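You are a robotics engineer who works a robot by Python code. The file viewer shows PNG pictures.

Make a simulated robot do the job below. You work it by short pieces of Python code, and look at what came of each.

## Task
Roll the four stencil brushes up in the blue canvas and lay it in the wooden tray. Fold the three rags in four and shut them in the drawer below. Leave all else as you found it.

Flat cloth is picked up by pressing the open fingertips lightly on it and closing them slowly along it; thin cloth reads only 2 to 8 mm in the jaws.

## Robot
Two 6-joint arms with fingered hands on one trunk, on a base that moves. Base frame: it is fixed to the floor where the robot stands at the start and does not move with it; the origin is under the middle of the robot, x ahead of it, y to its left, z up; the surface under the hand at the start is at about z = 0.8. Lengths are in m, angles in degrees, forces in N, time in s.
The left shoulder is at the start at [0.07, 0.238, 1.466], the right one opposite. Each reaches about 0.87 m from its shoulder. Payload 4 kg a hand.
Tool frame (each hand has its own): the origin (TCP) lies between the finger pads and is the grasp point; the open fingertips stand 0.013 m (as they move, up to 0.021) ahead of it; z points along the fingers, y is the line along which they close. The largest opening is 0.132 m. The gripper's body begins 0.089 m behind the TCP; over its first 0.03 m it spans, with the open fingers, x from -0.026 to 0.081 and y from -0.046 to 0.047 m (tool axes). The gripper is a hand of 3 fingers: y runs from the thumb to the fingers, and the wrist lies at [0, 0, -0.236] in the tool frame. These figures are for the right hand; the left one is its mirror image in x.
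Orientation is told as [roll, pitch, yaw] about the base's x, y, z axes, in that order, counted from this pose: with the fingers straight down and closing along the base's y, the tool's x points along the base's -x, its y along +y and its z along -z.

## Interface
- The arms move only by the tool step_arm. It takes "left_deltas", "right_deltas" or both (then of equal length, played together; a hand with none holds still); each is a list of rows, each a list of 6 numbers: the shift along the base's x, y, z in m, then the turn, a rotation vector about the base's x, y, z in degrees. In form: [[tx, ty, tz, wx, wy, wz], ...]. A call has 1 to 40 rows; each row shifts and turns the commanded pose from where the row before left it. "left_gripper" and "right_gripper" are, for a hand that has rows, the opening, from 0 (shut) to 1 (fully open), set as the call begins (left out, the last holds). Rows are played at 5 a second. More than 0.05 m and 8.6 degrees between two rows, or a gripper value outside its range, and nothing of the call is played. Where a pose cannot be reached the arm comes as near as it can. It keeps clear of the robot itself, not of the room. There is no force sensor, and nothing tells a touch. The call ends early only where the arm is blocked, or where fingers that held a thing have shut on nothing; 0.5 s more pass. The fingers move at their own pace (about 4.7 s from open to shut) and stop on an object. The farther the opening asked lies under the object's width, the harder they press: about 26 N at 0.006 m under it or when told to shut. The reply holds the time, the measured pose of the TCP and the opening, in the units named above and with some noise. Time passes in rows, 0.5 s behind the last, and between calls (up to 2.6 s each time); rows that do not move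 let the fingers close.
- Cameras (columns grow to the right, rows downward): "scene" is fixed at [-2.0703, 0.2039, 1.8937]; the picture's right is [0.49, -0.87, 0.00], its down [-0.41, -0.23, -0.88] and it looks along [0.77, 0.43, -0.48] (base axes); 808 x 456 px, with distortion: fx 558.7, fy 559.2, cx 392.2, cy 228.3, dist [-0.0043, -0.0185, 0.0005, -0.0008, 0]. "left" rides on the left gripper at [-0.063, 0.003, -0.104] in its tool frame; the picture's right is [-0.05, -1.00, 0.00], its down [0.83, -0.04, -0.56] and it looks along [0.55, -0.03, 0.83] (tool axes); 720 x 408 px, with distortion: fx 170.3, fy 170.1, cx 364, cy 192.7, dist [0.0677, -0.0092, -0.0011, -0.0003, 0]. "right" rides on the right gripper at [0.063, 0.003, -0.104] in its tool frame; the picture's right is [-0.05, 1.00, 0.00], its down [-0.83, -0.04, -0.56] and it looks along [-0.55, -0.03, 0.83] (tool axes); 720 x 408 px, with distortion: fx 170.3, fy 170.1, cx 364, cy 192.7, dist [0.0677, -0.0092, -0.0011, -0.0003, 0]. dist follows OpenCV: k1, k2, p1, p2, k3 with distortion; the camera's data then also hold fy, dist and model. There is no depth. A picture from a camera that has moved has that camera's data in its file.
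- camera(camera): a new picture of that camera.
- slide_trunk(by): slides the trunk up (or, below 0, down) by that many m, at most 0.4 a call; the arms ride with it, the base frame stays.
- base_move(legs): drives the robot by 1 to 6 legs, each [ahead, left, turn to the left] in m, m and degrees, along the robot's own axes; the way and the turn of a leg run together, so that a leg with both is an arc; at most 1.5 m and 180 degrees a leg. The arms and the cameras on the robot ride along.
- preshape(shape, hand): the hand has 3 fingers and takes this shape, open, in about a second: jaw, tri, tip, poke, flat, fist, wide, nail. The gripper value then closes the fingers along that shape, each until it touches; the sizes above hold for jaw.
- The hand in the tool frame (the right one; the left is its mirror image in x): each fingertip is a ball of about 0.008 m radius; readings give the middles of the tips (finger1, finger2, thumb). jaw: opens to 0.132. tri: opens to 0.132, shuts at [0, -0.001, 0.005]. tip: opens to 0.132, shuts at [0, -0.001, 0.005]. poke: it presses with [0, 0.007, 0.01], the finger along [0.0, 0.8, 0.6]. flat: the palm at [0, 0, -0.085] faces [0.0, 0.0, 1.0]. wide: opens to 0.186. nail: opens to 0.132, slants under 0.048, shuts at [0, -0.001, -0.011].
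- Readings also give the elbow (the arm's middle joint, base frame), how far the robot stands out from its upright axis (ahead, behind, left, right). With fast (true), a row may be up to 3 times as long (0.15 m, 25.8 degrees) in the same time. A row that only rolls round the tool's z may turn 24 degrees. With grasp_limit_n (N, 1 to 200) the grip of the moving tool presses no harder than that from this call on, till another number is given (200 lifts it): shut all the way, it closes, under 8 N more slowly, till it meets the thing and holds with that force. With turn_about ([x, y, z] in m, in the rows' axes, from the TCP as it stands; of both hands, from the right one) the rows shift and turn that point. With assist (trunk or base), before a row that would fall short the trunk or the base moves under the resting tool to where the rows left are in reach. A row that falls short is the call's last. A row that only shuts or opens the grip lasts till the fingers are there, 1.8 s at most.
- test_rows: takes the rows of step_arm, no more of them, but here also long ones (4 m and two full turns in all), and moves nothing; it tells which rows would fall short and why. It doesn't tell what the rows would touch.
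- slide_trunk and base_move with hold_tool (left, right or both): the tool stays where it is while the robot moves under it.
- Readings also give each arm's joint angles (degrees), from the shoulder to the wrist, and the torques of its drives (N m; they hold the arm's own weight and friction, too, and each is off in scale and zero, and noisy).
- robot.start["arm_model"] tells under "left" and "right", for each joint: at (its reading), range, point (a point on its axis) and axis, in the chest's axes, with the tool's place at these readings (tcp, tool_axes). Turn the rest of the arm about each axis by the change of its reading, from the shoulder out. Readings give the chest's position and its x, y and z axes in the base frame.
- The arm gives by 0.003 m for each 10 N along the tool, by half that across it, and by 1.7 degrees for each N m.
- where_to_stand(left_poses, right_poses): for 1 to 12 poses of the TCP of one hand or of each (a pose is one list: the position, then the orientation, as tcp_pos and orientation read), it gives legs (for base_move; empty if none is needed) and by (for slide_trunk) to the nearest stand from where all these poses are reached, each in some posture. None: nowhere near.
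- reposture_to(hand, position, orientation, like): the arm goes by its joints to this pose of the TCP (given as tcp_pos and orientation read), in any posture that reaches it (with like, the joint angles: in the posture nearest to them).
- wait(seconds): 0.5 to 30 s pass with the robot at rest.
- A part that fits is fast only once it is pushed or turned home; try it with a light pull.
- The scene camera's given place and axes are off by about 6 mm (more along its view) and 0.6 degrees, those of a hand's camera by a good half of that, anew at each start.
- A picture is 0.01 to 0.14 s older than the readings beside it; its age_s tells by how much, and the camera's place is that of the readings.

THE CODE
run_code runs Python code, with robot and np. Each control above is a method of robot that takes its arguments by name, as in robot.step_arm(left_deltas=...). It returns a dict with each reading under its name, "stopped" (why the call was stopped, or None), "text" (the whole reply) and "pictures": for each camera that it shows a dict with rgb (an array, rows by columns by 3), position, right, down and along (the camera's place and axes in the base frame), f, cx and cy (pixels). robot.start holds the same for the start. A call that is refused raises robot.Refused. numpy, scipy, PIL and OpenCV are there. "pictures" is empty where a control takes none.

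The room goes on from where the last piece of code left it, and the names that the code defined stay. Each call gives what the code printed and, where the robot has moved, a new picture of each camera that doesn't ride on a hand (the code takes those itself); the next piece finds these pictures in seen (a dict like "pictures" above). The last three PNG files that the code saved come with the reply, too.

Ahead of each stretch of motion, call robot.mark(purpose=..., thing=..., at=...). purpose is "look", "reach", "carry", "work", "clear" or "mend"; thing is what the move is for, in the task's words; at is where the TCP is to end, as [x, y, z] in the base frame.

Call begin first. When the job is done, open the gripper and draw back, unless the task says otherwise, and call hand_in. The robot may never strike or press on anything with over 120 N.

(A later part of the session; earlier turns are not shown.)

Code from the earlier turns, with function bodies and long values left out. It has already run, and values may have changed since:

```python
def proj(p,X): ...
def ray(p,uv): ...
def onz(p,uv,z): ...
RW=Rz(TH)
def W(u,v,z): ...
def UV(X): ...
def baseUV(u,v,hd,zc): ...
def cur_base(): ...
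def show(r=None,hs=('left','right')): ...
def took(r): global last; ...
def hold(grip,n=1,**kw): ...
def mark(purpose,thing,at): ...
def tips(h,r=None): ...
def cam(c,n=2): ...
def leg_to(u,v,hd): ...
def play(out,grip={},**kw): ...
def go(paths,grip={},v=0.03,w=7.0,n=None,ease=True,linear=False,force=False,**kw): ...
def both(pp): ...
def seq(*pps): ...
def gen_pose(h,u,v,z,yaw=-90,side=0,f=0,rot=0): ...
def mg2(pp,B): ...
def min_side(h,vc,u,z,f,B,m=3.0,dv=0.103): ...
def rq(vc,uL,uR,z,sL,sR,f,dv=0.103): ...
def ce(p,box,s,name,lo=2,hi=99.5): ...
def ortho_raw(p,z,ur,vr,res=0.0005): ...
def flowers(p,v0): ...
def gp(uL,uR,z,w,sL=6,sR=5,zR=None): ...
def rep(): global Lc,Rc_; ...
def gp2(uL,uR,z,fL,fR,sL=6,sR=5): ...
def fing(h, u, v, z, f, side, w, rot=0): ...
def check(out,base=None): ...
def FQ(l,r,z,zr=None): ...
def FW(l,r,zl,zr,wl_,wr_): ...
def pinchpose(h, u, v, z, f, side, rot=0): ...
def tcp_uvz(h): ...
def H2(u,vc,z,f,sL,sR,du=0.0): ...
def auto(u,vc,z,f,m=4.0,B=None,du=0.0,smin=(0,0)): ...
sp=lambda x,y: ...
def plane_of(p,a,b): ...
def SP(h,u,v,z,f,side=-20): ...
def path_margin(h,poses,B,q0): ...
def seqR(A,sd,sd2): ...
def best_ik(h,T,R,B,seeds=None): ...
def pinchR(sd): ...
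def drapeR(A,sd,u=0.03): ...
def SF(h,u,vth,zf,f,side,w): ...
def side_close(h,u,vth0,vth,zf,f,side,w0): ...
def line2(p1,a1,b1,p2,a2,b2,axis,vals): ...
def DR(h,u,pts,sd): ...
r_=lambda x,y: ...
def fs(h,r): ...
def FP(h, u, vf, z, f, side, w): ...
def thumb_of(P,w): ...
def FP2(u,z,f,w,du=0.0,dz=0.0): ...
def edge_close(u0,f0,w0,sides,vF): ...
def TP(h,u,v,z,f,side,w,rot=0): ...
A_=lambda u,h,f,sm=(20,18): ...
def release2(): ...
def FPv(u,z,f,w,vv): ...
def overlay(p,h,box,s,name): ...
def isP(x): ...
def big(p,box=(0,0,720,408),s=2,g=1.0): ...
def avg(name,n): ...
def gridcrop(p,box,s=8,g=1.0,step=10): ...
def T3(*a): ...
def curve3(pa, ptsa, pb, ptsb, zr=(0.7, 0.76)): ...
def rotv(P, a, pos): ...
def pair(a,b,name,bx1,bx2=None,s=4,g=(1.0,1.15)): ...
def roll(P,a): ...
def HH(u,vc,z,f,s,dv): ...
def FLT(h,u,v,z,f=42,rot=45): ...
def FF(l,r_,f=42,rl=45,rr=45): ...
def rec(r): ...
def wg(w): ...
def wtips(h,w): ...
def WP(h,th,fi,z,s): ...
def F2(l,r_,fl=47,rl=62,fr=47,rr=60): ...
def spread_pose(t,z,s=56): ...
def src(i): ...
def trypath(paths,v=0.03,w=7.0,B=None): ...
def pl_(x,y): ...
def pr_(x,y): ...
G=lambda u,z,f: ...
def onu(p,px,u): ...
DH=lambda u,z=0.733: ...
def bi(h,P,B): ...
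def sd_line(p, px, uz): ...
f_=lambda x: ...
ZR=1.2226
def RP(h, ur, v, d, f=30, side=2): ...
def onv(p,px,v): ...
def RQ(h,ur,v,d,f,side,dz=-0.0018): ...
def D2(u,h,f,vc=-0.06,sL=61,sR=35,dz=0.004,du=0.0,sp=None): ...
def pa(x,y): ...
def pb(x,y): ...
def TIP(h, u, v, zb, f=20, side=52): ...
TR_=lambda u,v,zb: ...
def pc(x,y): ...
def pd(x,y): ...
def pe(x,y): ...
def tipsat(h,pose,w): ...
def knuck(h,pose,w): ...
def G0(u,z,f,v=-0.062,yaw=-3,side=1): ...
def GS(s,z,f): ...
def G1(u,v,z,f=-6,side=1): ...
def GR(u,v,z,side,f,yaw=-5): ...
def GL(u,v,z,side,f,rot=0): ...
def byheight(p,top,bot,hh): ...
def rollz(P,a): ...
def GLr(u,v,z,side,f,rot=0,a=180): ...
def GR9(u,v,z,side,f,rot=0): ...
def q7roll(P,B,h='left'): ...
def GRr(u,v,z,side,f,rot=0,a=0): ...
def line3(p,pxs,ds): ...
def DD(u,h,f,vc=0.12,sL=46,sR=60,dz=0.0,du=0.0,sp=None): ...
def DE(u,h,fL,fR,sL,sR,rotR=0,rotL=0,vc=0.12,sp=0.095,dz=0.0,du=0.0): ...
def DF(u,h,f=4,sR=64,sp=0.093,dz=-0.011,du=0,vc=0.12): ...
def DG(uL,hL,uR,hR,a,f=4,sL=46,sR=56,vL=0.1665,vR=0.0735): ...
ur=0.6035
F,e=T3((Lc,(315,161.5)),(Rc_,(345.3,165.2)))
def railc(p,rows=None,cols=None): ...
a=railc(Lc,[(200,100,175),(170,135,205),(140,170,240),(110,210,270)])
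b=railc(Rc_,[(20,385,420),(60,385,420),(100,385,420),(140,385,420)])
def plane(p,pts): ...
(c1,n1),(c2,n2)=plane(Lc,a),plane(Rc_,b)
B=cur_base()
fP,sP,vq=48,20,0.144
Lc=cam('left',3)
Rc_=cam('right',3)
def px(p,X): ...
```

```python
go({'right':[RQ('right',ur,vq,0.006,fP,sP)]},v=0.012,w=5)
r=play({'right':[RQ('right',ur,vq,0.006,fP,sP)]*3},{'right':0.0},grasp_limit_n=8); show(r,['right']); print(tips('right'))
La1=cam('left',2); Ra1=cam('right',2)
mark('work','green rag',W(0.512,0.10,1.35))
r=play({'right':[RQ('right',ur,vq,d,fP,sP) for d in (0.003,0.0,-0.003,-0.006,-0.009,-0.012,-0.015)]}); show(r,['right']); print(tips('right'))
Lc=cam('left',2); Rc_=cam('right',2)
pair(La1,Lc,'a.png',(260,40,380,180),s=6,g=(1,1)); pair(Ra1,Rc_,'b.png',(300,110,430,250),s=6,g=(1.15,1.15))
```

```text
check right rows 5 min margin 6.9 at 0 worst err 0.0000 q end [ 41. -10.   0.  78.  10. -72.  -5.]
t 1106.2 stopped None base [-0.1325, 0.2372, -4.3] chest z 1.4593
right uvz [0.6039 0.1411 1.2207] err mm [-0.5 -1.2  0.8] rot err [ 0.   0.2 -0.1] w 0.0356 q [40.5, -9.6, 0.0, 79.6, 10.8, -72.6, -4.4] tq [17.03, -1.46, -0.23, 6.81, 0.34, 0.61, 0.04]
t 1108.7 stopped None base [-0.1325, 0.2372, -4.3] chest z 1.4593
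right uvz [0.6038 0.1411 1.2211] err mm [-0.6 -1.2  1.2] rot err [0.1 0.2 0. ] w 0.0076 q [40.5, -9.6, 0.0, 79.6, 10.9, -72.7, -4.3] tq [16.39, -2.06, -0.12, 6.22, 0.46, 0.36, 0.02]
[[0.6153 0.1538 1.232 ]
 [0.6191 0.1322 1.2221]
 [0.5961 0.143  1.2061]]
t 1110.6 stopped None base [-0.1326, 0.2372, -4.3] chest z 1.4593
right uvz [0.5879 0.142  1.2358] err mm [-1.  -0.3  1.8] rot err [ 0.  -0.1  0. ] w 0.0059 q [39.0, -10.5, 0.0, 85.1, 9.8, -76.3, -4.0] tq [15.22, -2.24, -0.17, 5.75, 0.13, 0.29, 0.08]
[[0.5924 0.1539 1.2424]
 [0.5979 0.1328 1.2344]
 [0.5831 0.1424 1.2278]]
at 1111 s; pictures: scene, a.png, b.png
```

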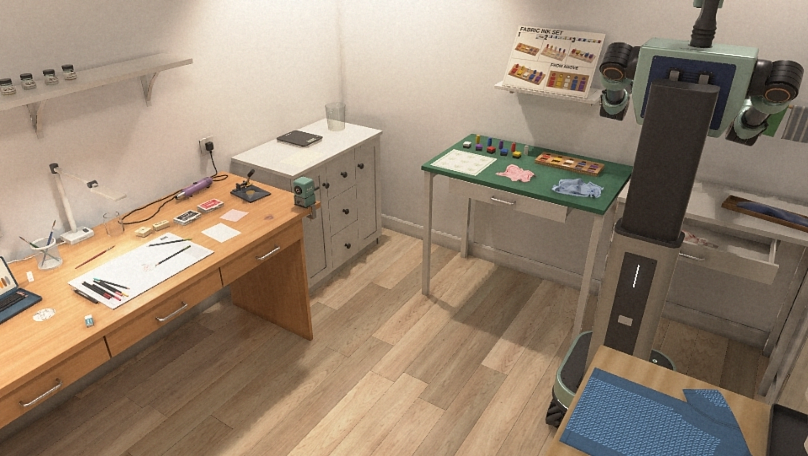

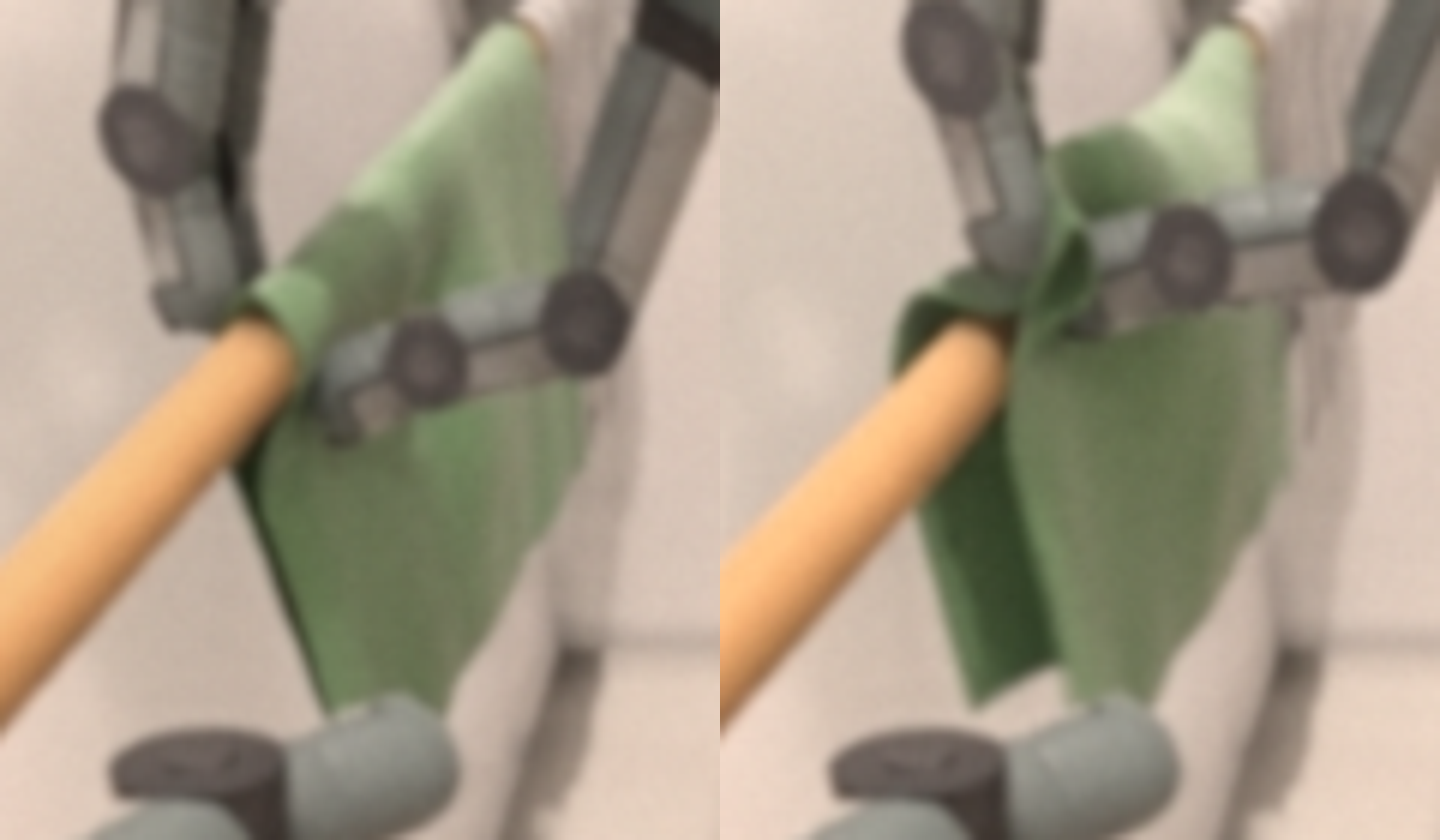

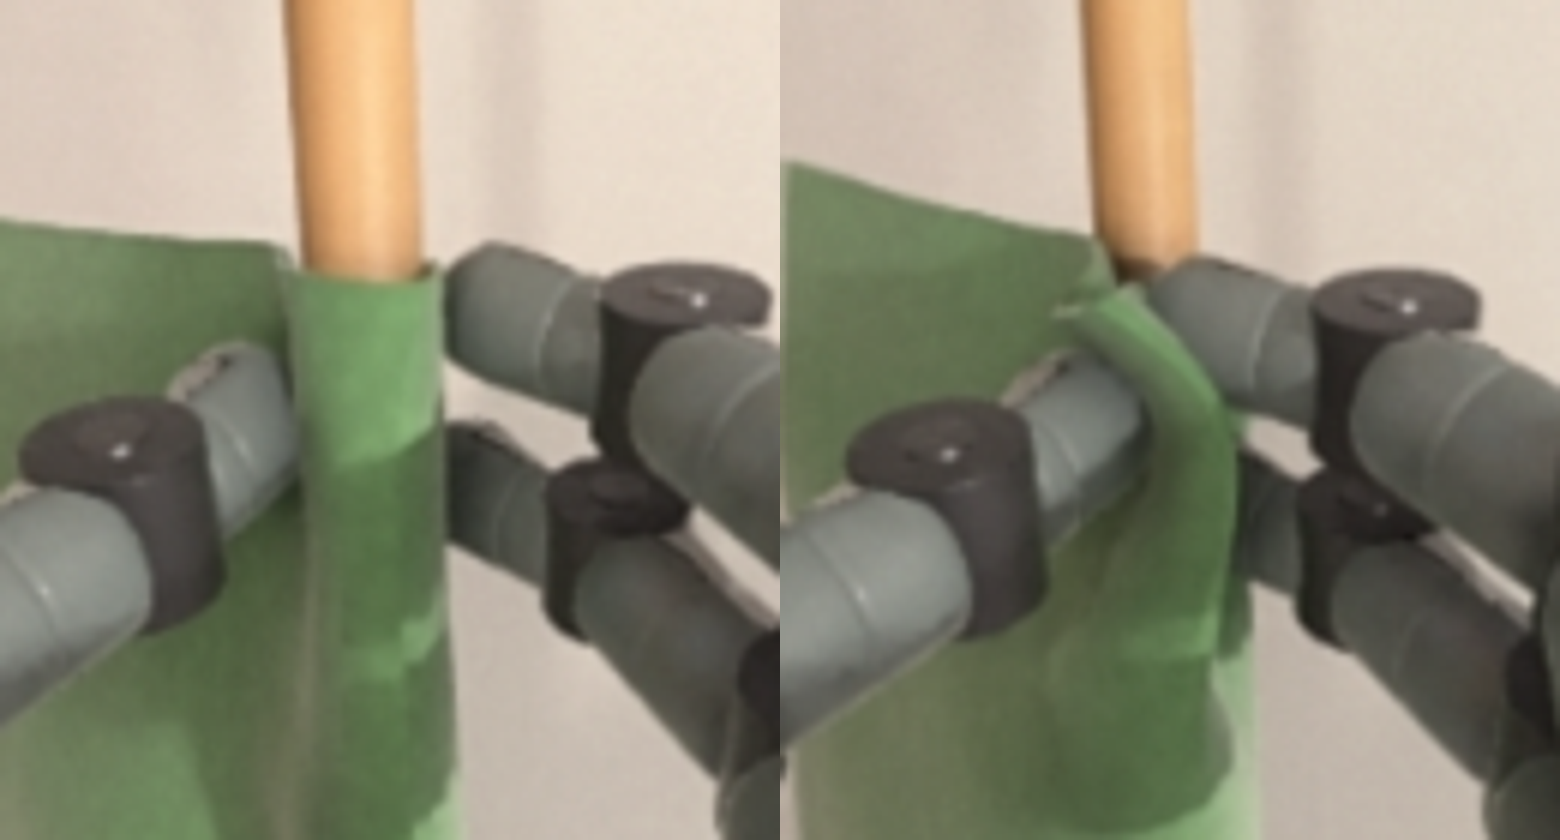

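```python
pr=[GR9(0.590,0.139,1.265,22,44),GR9(0.598,0.123,1.32,27,36),GR9(0.596,0.098,1.385,32,28),GR9(0.555,0.091,1.380,37,31,10),GR9(0.512,0.086,1.35,42,32,20)]
pl=[GL(0.507,0.28,1.215,76,7,7),GL(0.503,0.262,1.228,78,5,6),GL(0.498,0.24,1.243,80,3,4),GL(0.494,0.22,1.254,82,1,2),GL(0.49,0.205,1.262,84,0,0)]
go({'right':pr,'left':pl},{'right':0.0},v=0.014,w=5,grasp_limit_n=16)
took(robot.wait(seconds=1.0))
Lc=cam('left',4); Rc_=cam('right',4)
gridcrop(Lc,(280,0,460,220),5.5,1.1).save('a.png'); gridcrop(Rc_,(240,100,440,300),5,1.2).save('b.png')
```

```text
check right rows 21 min margin 6.1 at 20 worst err 0.0000 q end [  61.   10.    0.   66.   61. -109.  -10.]
check left rows 21 min margin 14.6 at 20 worst err 0.0001 q end [ 46.  -3.   0.  53.  82. -89.  10.]
t 1116.8 stopped None base [-0.1325, 0.2372, -4.3] chest z 1.4593
right uvz [0.5113 0.084  1.3507] err mm [-0.7 -2.   0.7] rot err [ 0.1  0.1 -0. ] w 0.002 q [60.3, 10.9, 0.0, 67.8, 61.9, -109.3, -9.1] tq [19.16, 2.05, -0.14, 5.89, 0.68, 0.4, 0.05]
left uvz [0.4896 0.2031 1.2622] err mm [-0.4 -1.9  0.2] rot err [ 0.4 -0.1 -0. ] w 0.0398 q [46.2, -3.2, 0.0, 54.9, 81.2, -89.6, 10.9] tq [17.71, -1.13, 0.37, 5.32, 0.93, 0.1, 0.05]
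at 1118 s; pictures: scene, a.png, b.png
```

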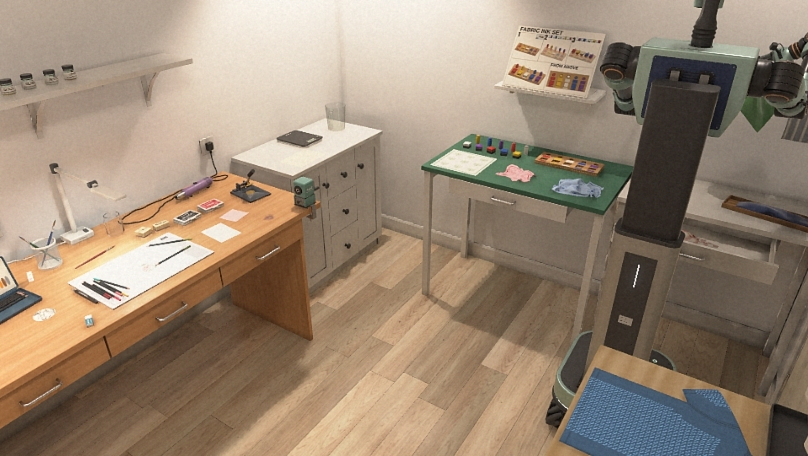

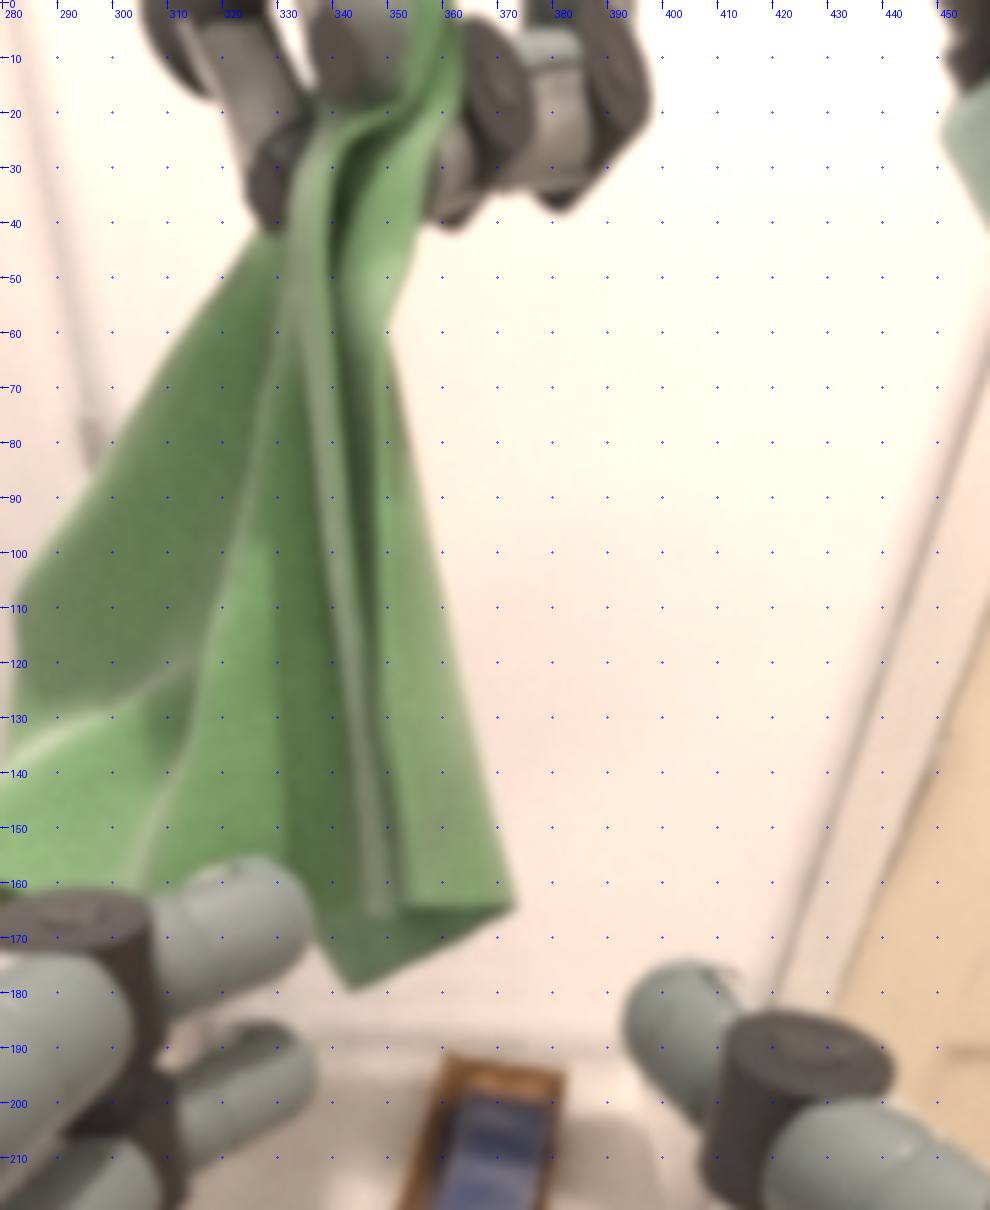

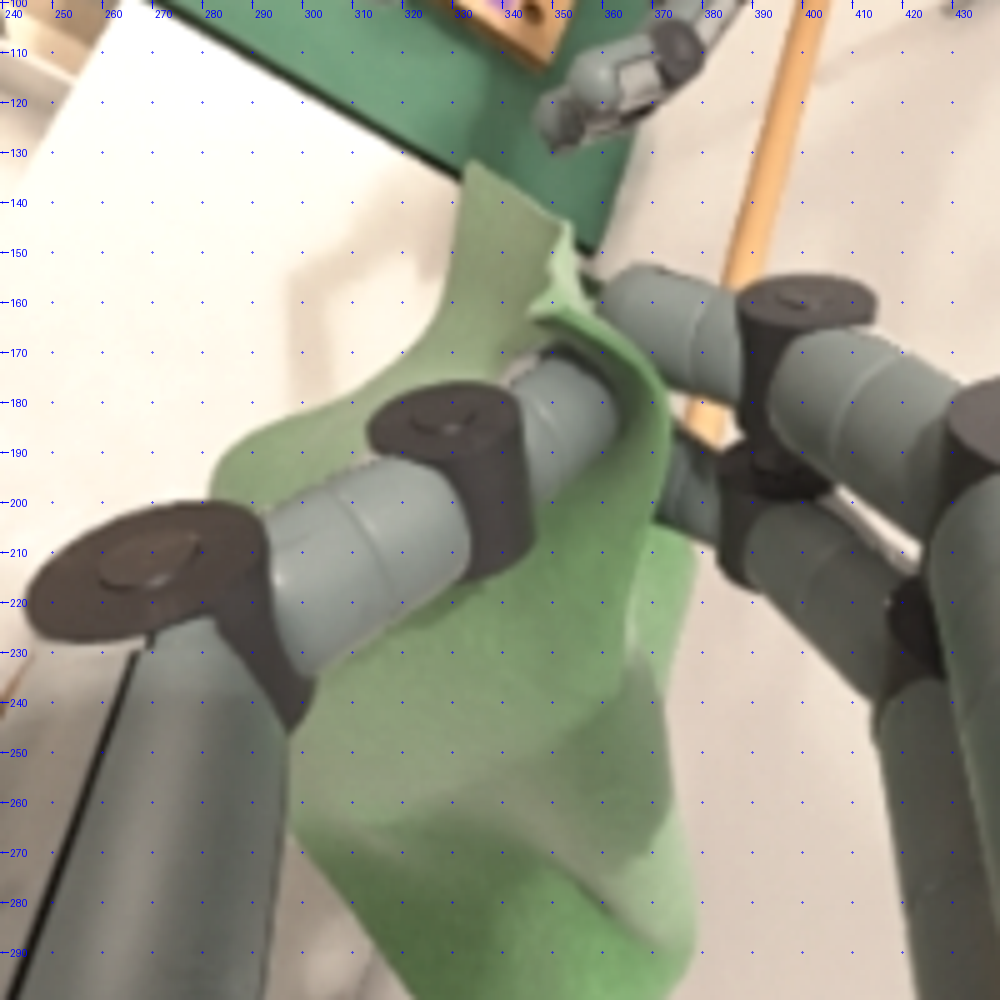

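```python
Lc=cam('left',6); Rc_=cam('right',6)
gridcrop(Lc,(300,110,390,195),12,1.25,5).save('a.png'); gridcrop(Rc_,(315,120,375,185),16,1.3,5).save('b.png')
print('tip',T3((Lc,(373.5,164.5)),(Rc_,(333.3,131.3))))
print('corner?',T3((Lc,(353,164.5)),(Rc_,(353.5,144))),T3((Lc,(348,166)),(Rc_,(353.5,144))))
sc=cam('scene',6); big(sc,(720,70,808,170),9,1.2).save('c.png')
```

```text
tip (array([0.4875, 0.1671, 1.2606]), [[-7.3, -1.3], [-4.7, -3.2]])
corner? (array([0.511 , 0.1646, 1.2609]), [[-13.5, -4.2], [-8.6, -4.5]]) (array([0.5135, 0.1656, 1.2591]), [[-11.4, -3.6], [-7.3, -3.6]])
at 1118 s; pictures: a.png, b.png, c.png
```

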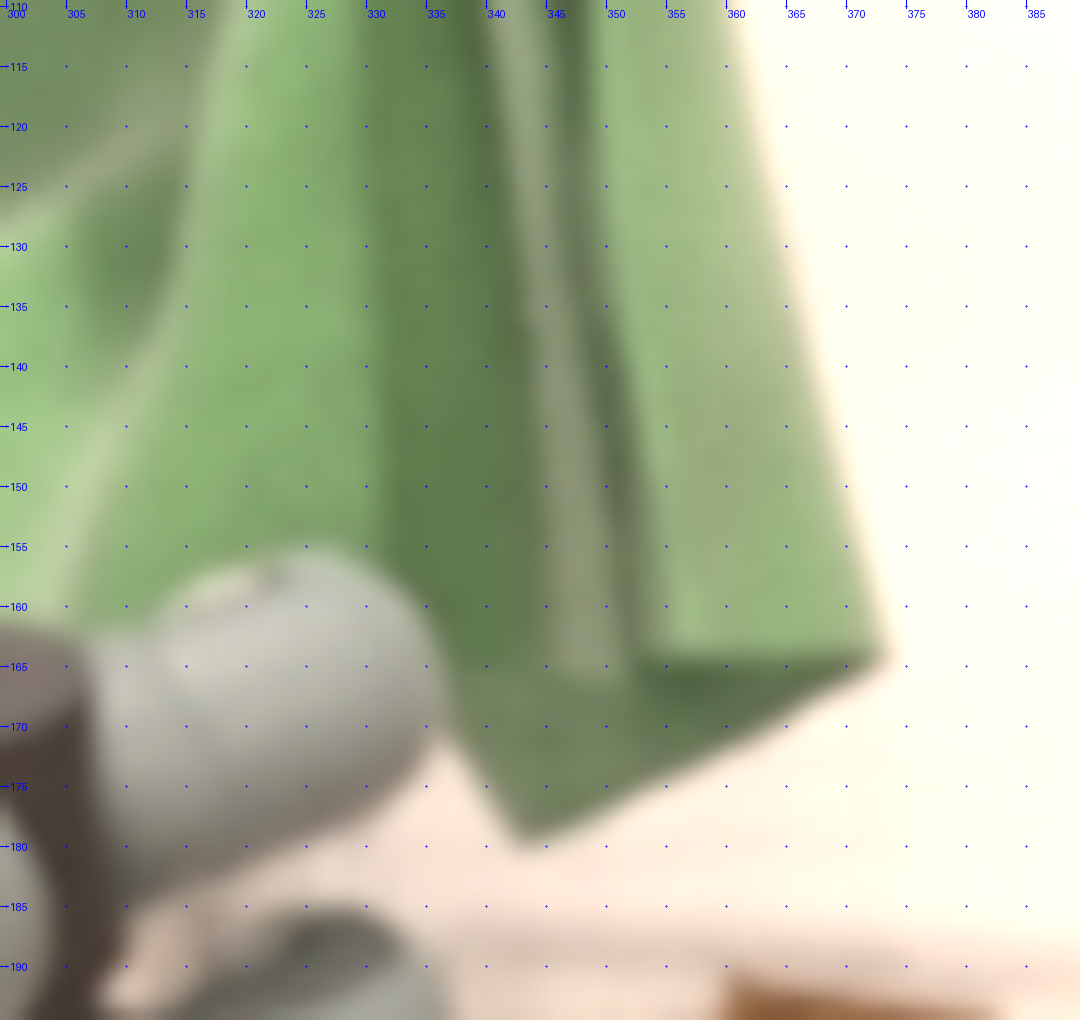

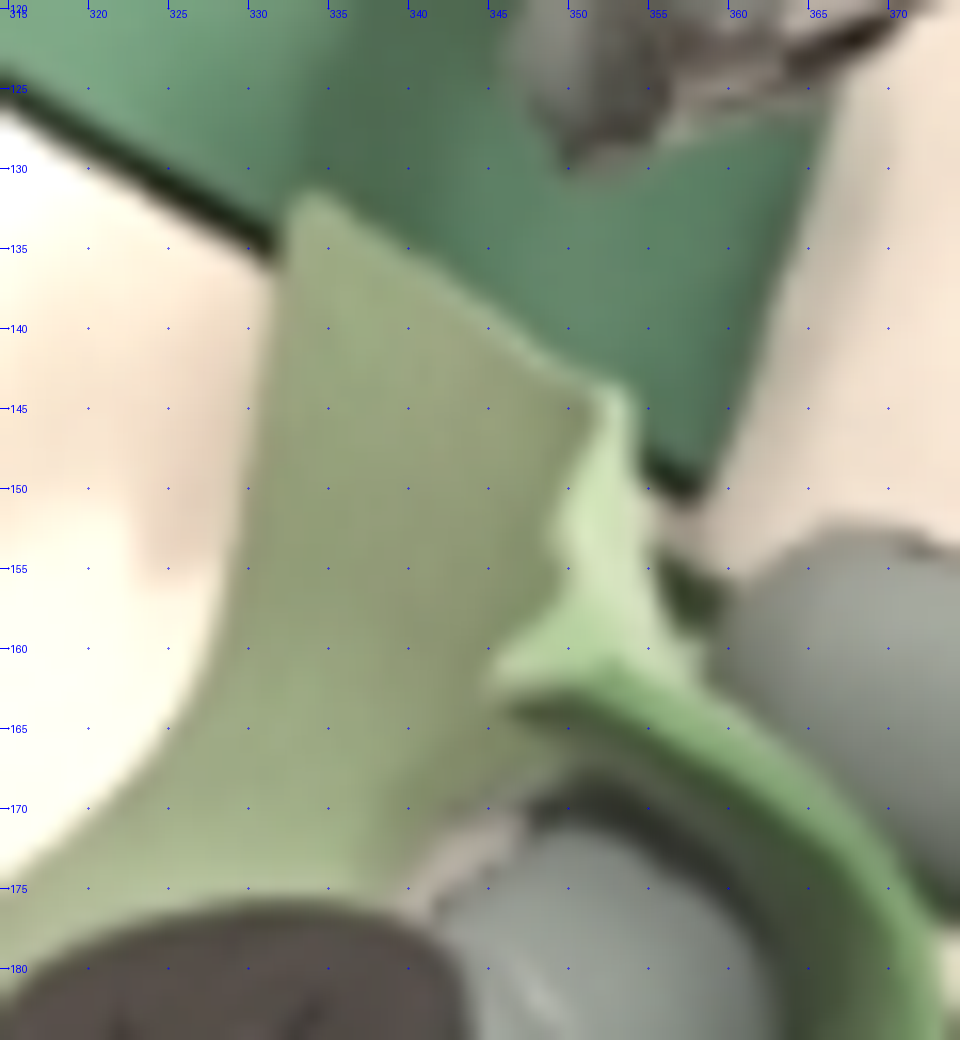

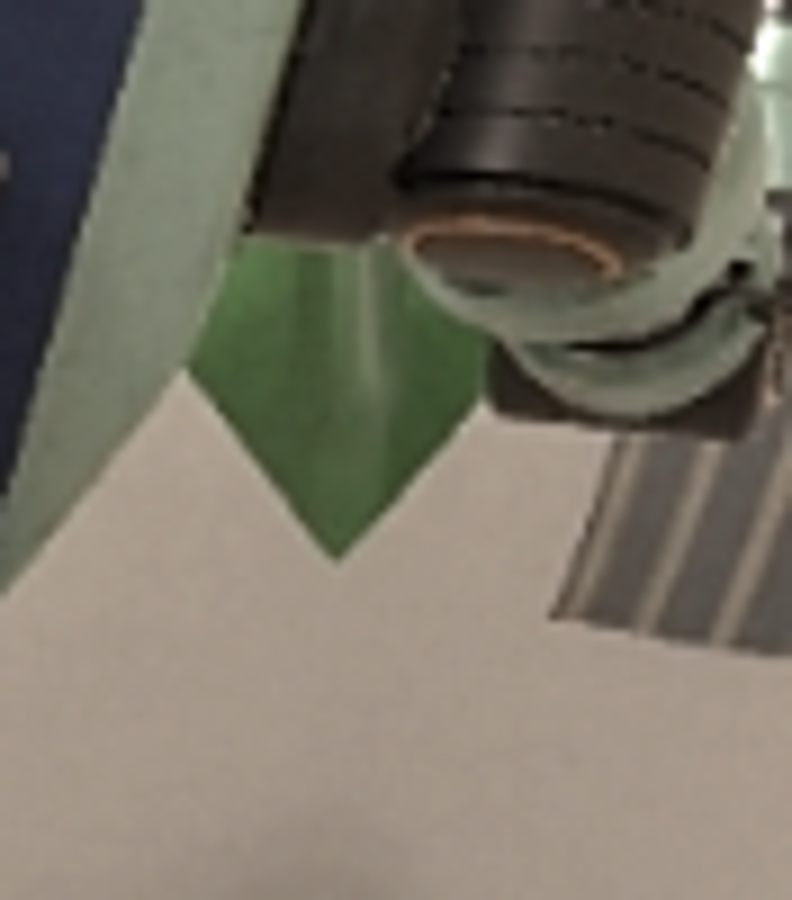

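```python
big(Lc,(160,0,480,300),4,1.1).save('a.png'); big(Rc_,(200,80,500,408),3.5,1.15).save('b.png')
for p in [(333.3,131.3),(353.5,144),(283,190),(327,162)]:
    print(p,[(z,np.round(UV(onz(Rc_,p,z)),3).tolist()[:2],np.round(proj(Lc,onz(Rc_,p,z))).tolist()) for z in (1.30,1.27,1.25,1.23,1.21)])
```

```text
(333.3, 131.3) [(1.3, [0.488, 0.141], [368.0, 105.0]), (1.27, [0.493, 0.16], [361.0, 149.0]), (1.25, [0.496, 0.174], [356.0, 177.0]), (1.23, [0.499, 0.187], [352.0, 204.0]), (1.21, [0.502, 0.2], [348.0, 229.0])]
(353.5, 144) [(1.3, [0.512, 0.14], [340.0, 103.0]), (1.27, [0.521, 0.159], [328.0, 147.0]), (1.25, [0.527, 0.173], [321.0, 175.0]), (1.23, [0.533, 0.186], [313.0, 201.0]), (1.21, [0.54, 0.199], [306.0, 227.0])]
(283, 190) [(1.3, [0.468, 0.068], [385.0, 89.0]), (1.27, [0.469, 0.074], [381.0, 119.0]), (1.25, [0.469, 0.077], [379.0, 136.0]), (1.23, [0.47, 0.081], [378.0, 151.0]), (1.21, [0.47, 0.084], [376.0, 165.0])]
(327, 162) [(1.3, [0.493, 0.108], [363.0, 96.0]), (1.27, [0.498, 0.121], [356.0, 132.0]), (1.25, [0.502, 0.13], [352.0, 154.0]), (1.23, [0.506, 0.139], [348.0, 174.0]), (1.21, [0.509, 0.148], [345.0, 192.0])]
at 1118 s; pictures: a.png, b.png
```

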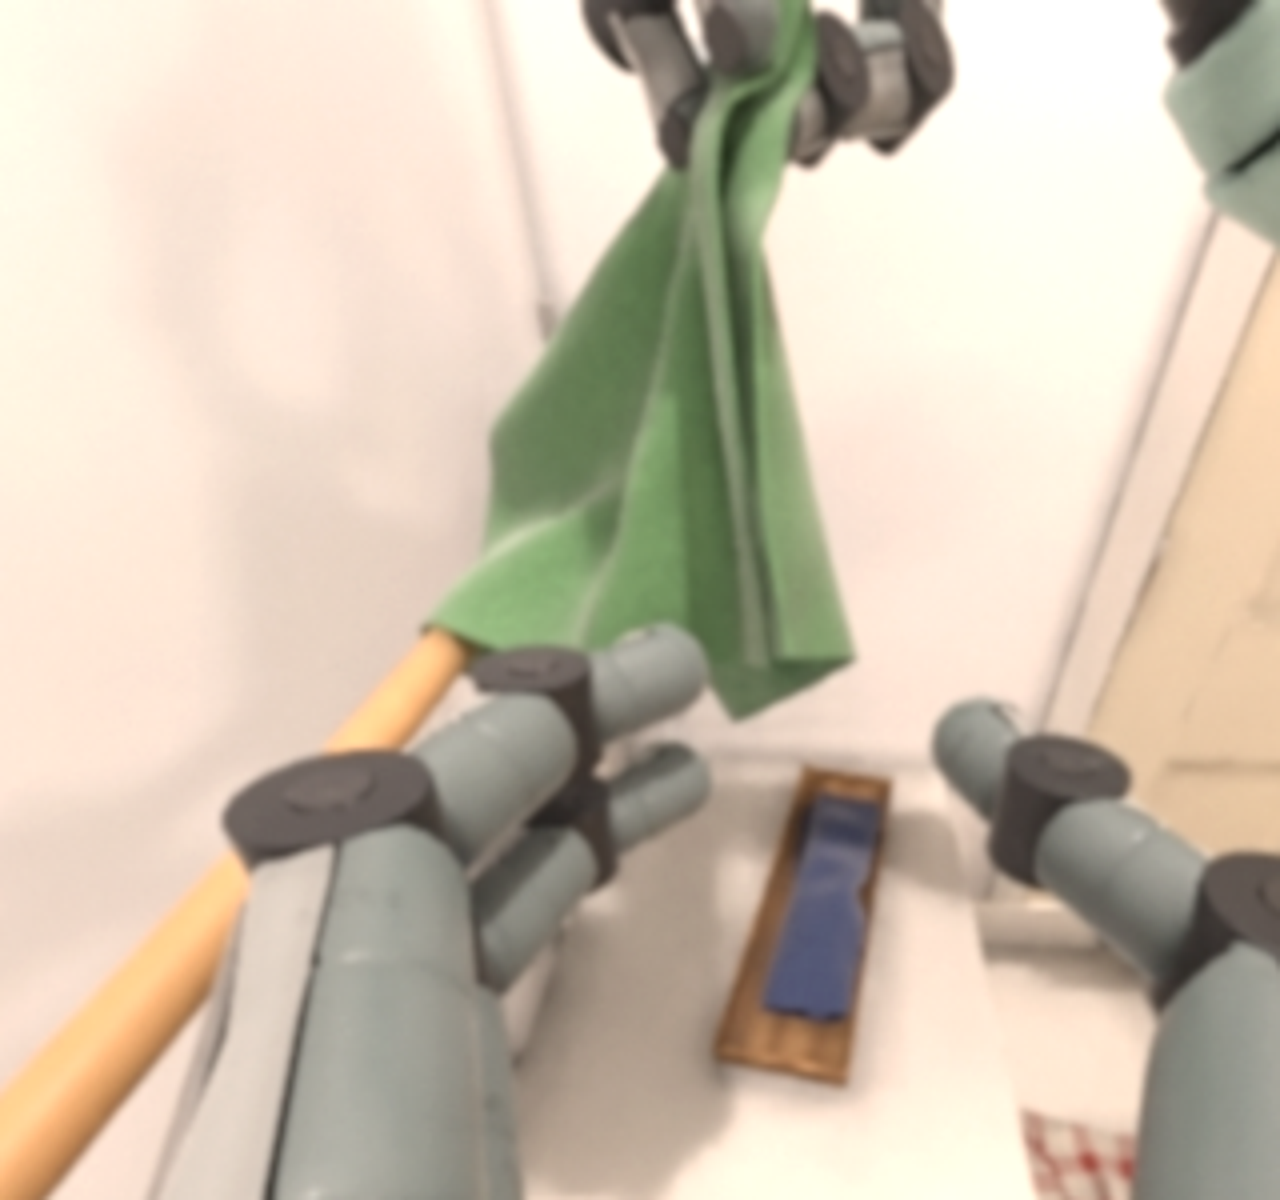

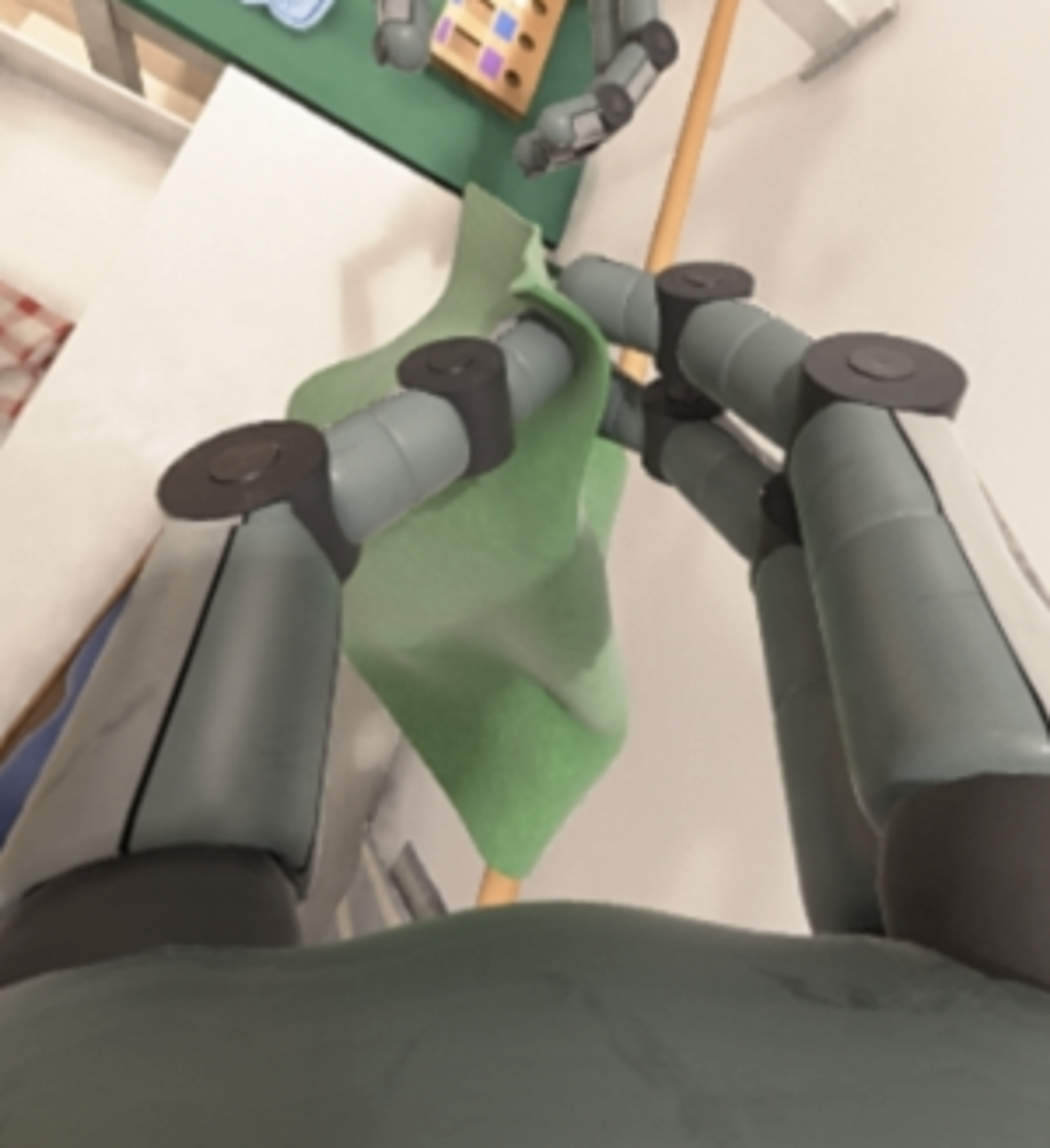

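```python
La=Lc
GLp=GL(0.4995,0.1435,1.259,88,0,0)
mark('reach','green rag, its two left corners',GLp[0])
go({'left':[GL(0.499,0.18,1.260,87,0,0),GLp]},{'left':0.038},v=0.012,w=4); print(tips('left'))
Lc=cam('left',4); Rc_=cam('right',4)
gridcrop(Lc,(290,90,450,250),6,1.2).save('a.png'); gridcrop(Rc_,(280,110,400,210),8,1.2).save('b.png')
```

```text
check left rows 8 min margin 9.6 at 7 worst err 0.0001 q end [ 50.  -8.   0.  42.  82. -84.   3.]
t 1120.1 stopped None base [-0.1325, 0.2372, -4.3] chest z 1.4593
left uvz [0.4985 0.1419 1.2594] err mm [-1.  -1.6  0.4] rot err [ 0.3 -0.3 -0.1] w 0.0381 q [49.9, -9.0, 0.0, 43.8, 81.5, -84.0, 3.9] tq [17.53, -2.14, 0.31, 5.88, 0.94, -0.01, 0.11]
[[0.5261 0.1364 1.2718]
 [0.5258 0.1377 1.2482]
 [0.4704 0.1381 1.259 ]]
at 1120 s; pictures: scene, a.png, b.png
```

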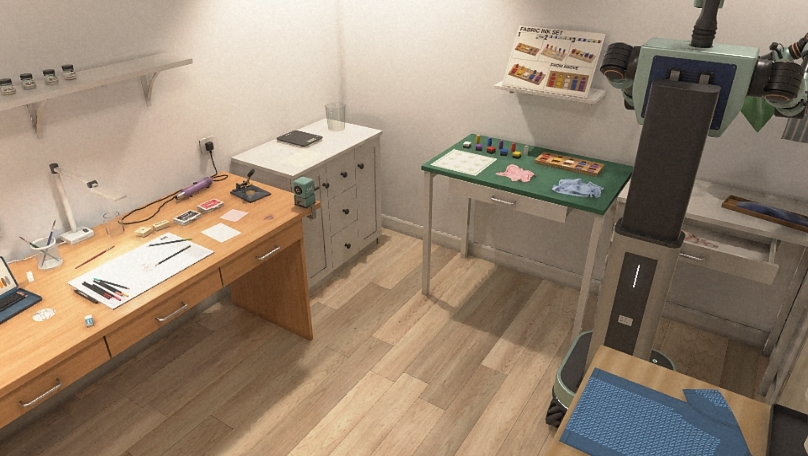

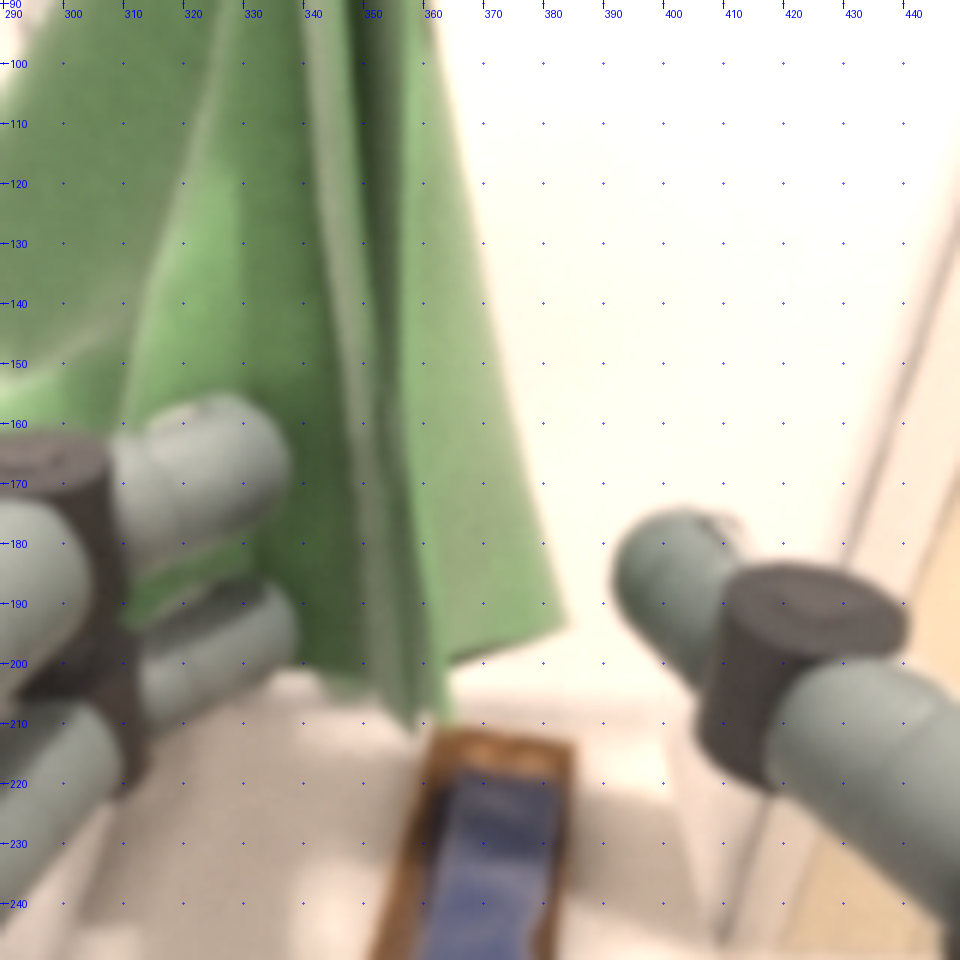

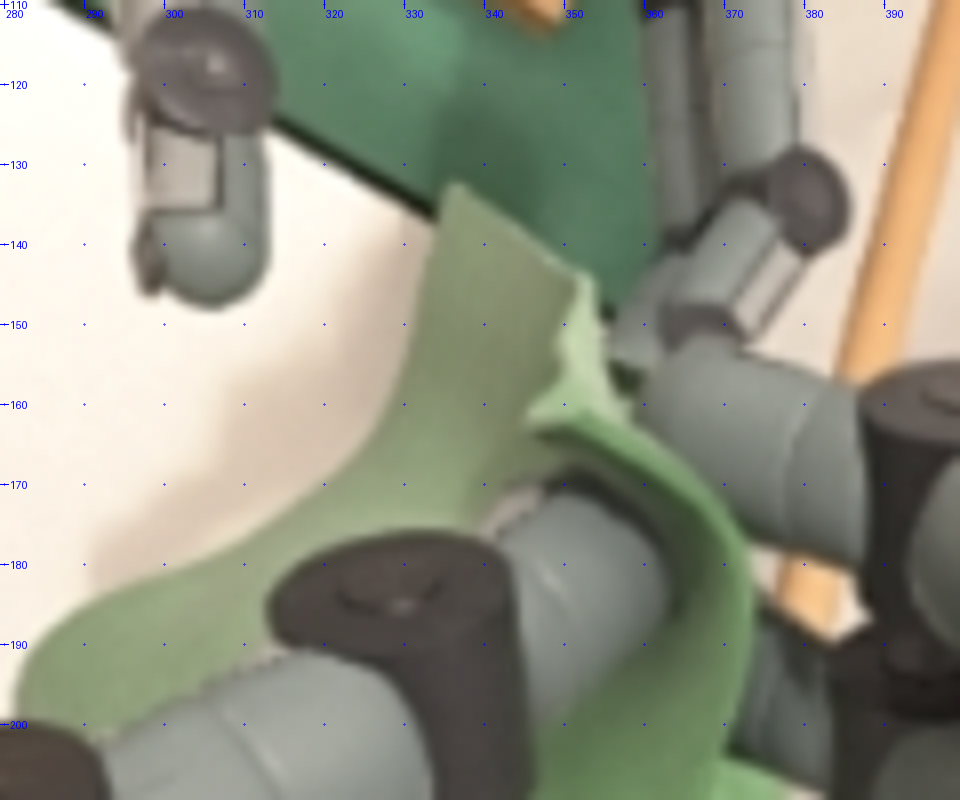

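```python
import inspect
show()
```

```text
t 1120.1 stopped None base [-0.1325, 0.2372, -4.3] chest z 1.4593
left uvz [0.4985 0.1419 1.2594] err mm [-1.  -1.6  0.4] rot err [ 0.3 -0.3 -0.1] w 0.0381 q [49.9, -9.0, 0.0, 43.8, 81.5, -84.0, 3.9] tq [17.53, -2.14, 0.31, 5.88, 0.94, -0.01, 0.11]
right uvz [0.5114 0.0838 1.3507] err mm [-0.6 -2.2  0.7] rot err [ 0.1  0.1 -0.1] w 0.002 q [60.3, 10.9, 0.0, 67.8, 61.9, -109.3, -9.0] tq [19.51, 1.74, -0.2, 5.63, 0.59, 0.42, 0.03]
at 1120 s; pictures: none, as the robot has not moved
```

```python
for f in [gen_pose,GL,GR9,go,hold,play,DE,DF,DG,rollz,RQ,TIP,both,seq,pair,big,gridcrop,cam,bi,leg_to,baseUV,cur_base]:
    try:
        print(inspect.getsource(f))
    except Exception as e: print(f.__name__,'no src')
Lc=cam('left');Rc_=cam('right');Sc=cam('scene')
from PIL import Image
a=big(Lc,s=2); print(type(a))
```

```text
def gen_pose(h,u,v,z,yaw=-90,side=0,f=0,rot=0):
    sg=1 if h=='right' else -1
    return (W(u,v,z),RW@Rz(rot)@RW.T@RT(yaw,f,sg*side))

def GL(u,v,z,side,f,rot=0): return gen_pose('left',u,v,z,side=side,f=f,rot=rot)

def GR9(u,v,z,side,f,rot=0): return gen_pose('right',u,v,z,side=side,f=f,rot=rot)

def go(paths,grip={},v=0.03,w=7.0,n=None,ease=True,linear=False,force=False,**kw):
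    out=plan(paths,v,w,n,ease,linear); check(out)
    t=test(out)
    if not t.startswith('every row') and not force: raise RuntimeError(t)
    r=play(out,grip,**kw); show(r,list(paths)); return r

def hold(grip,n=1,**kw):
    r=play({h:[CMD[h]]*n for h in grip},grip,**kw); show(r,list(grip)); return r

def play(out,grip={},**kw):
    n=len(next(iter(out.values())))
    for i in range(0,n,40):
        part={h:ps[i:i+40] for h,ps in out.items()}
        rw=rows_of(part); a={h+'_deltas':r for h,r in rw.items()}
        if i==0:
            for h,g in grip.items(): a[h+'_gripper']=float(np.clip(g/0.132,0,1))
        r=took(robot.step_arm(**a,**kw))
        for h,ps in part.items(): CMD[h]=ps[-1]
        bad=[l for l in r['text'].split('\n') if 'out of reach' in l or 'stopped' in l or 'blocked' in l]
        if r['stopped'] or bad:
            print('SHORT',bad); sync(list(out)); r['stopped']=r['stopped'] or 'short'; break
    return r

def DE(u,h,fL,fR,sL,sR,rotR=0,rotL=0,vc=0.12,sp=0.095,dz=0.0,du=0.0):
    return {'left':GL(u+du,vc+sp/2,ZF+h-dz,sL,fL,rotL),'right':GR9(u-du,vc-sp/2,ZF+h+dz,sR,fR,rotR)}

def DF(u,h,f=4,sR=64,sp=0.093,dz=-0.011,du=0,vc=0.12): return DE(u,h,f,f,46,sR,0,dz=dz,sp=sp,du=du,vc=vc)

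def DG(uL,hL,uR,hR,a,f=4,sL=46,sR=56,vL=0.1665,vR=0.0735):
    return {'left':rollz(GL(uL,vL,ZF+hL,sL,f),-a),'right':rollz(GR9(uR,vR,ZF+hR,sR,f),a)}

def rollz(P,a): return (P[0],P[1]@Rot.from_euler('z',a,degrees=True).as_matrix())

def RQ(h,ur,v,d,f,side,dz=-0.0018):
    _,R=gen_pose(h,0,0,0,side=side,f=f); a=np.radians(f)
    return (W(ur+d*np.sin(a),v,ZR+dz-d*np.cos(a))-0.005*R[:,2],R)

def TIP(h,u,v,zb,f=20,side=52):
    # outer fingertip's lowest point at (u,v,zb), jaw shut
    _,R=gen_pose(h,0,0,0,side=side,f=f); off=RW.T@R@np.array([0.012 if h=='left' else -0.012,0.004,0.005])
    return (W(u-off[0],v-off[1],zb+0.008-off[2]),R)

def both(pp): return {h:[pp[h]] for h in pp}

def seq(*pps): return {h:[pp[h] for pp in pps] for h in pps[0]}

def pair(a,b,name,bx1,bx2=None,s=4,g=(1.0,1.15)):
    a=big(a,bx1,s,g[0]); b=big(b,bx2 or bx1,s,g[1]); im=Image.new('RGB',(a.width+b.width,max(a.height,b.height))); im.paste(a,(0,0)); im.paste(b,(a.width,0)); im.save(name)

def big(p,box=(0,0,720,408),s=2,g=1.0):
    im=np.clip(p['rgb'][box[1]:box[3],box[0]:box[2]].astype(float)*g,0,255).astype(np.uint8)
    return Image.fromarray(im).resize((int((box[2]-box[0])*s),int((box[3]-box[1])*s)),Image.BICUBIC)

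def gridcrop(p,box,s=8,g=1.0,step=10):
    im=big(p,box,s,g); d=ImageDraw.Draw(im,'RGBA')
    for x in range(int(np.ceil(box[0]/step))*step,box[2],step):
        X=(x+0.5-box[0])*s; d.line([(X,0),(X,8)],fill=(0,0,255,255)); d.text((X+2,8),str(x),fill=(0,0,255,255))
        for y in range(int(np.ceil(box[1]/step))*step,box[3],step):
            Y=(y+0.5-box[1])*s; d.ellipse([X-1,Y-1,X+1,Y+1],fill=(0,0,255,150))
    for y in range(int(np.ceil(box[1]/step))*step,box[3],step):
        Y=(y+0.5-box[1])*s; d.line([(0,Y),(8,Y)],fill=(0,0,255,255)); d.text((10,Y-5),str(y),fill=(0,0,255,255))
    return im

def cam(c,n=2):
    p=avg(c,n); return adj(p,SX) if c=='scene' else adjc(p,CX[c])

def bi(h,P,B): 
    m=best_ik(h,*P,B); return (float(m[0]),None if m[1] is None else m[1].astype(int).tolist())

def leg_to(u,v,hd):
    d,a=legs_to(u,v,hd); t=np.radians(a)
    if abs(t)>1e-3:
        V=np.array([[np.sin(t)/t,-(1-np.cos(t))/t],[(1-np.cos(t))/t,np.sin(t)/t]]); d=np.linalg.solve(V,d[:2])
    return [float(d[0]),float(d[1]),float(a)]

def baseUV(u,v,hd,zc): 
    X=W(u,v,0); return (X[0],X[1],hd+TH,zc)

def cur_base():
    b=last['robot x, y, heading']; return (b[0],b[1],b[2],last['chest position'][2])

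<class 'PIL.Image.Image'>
at 1120 s; pictures: none, as the robot has not moved
```

```python
big(Lc,s=2).save('a.png'); big(Rc_,s=2).save('b.png'); gridcrop(Lc,(290,130,440,290),s=6).save('c.png')
print(tips('left'))
for k,t in (tips('left').items() if isinstance(tips('left'),dict) else enumerate(tips('left'))): print(k,t)
```

```text
[[0.5261 0.1364 1.2718]
 [0.5258 0.1377 1.2482]
 [0.4704 0.1381 1.259 ]]
0 [0.5261 0.1364 1.2718]
1 [0.5258 0.1377 1.2482]
2 [0.4704 0.1381 1.259 ]
at 1120 s; pictures: a.png, b.png, c.png
```

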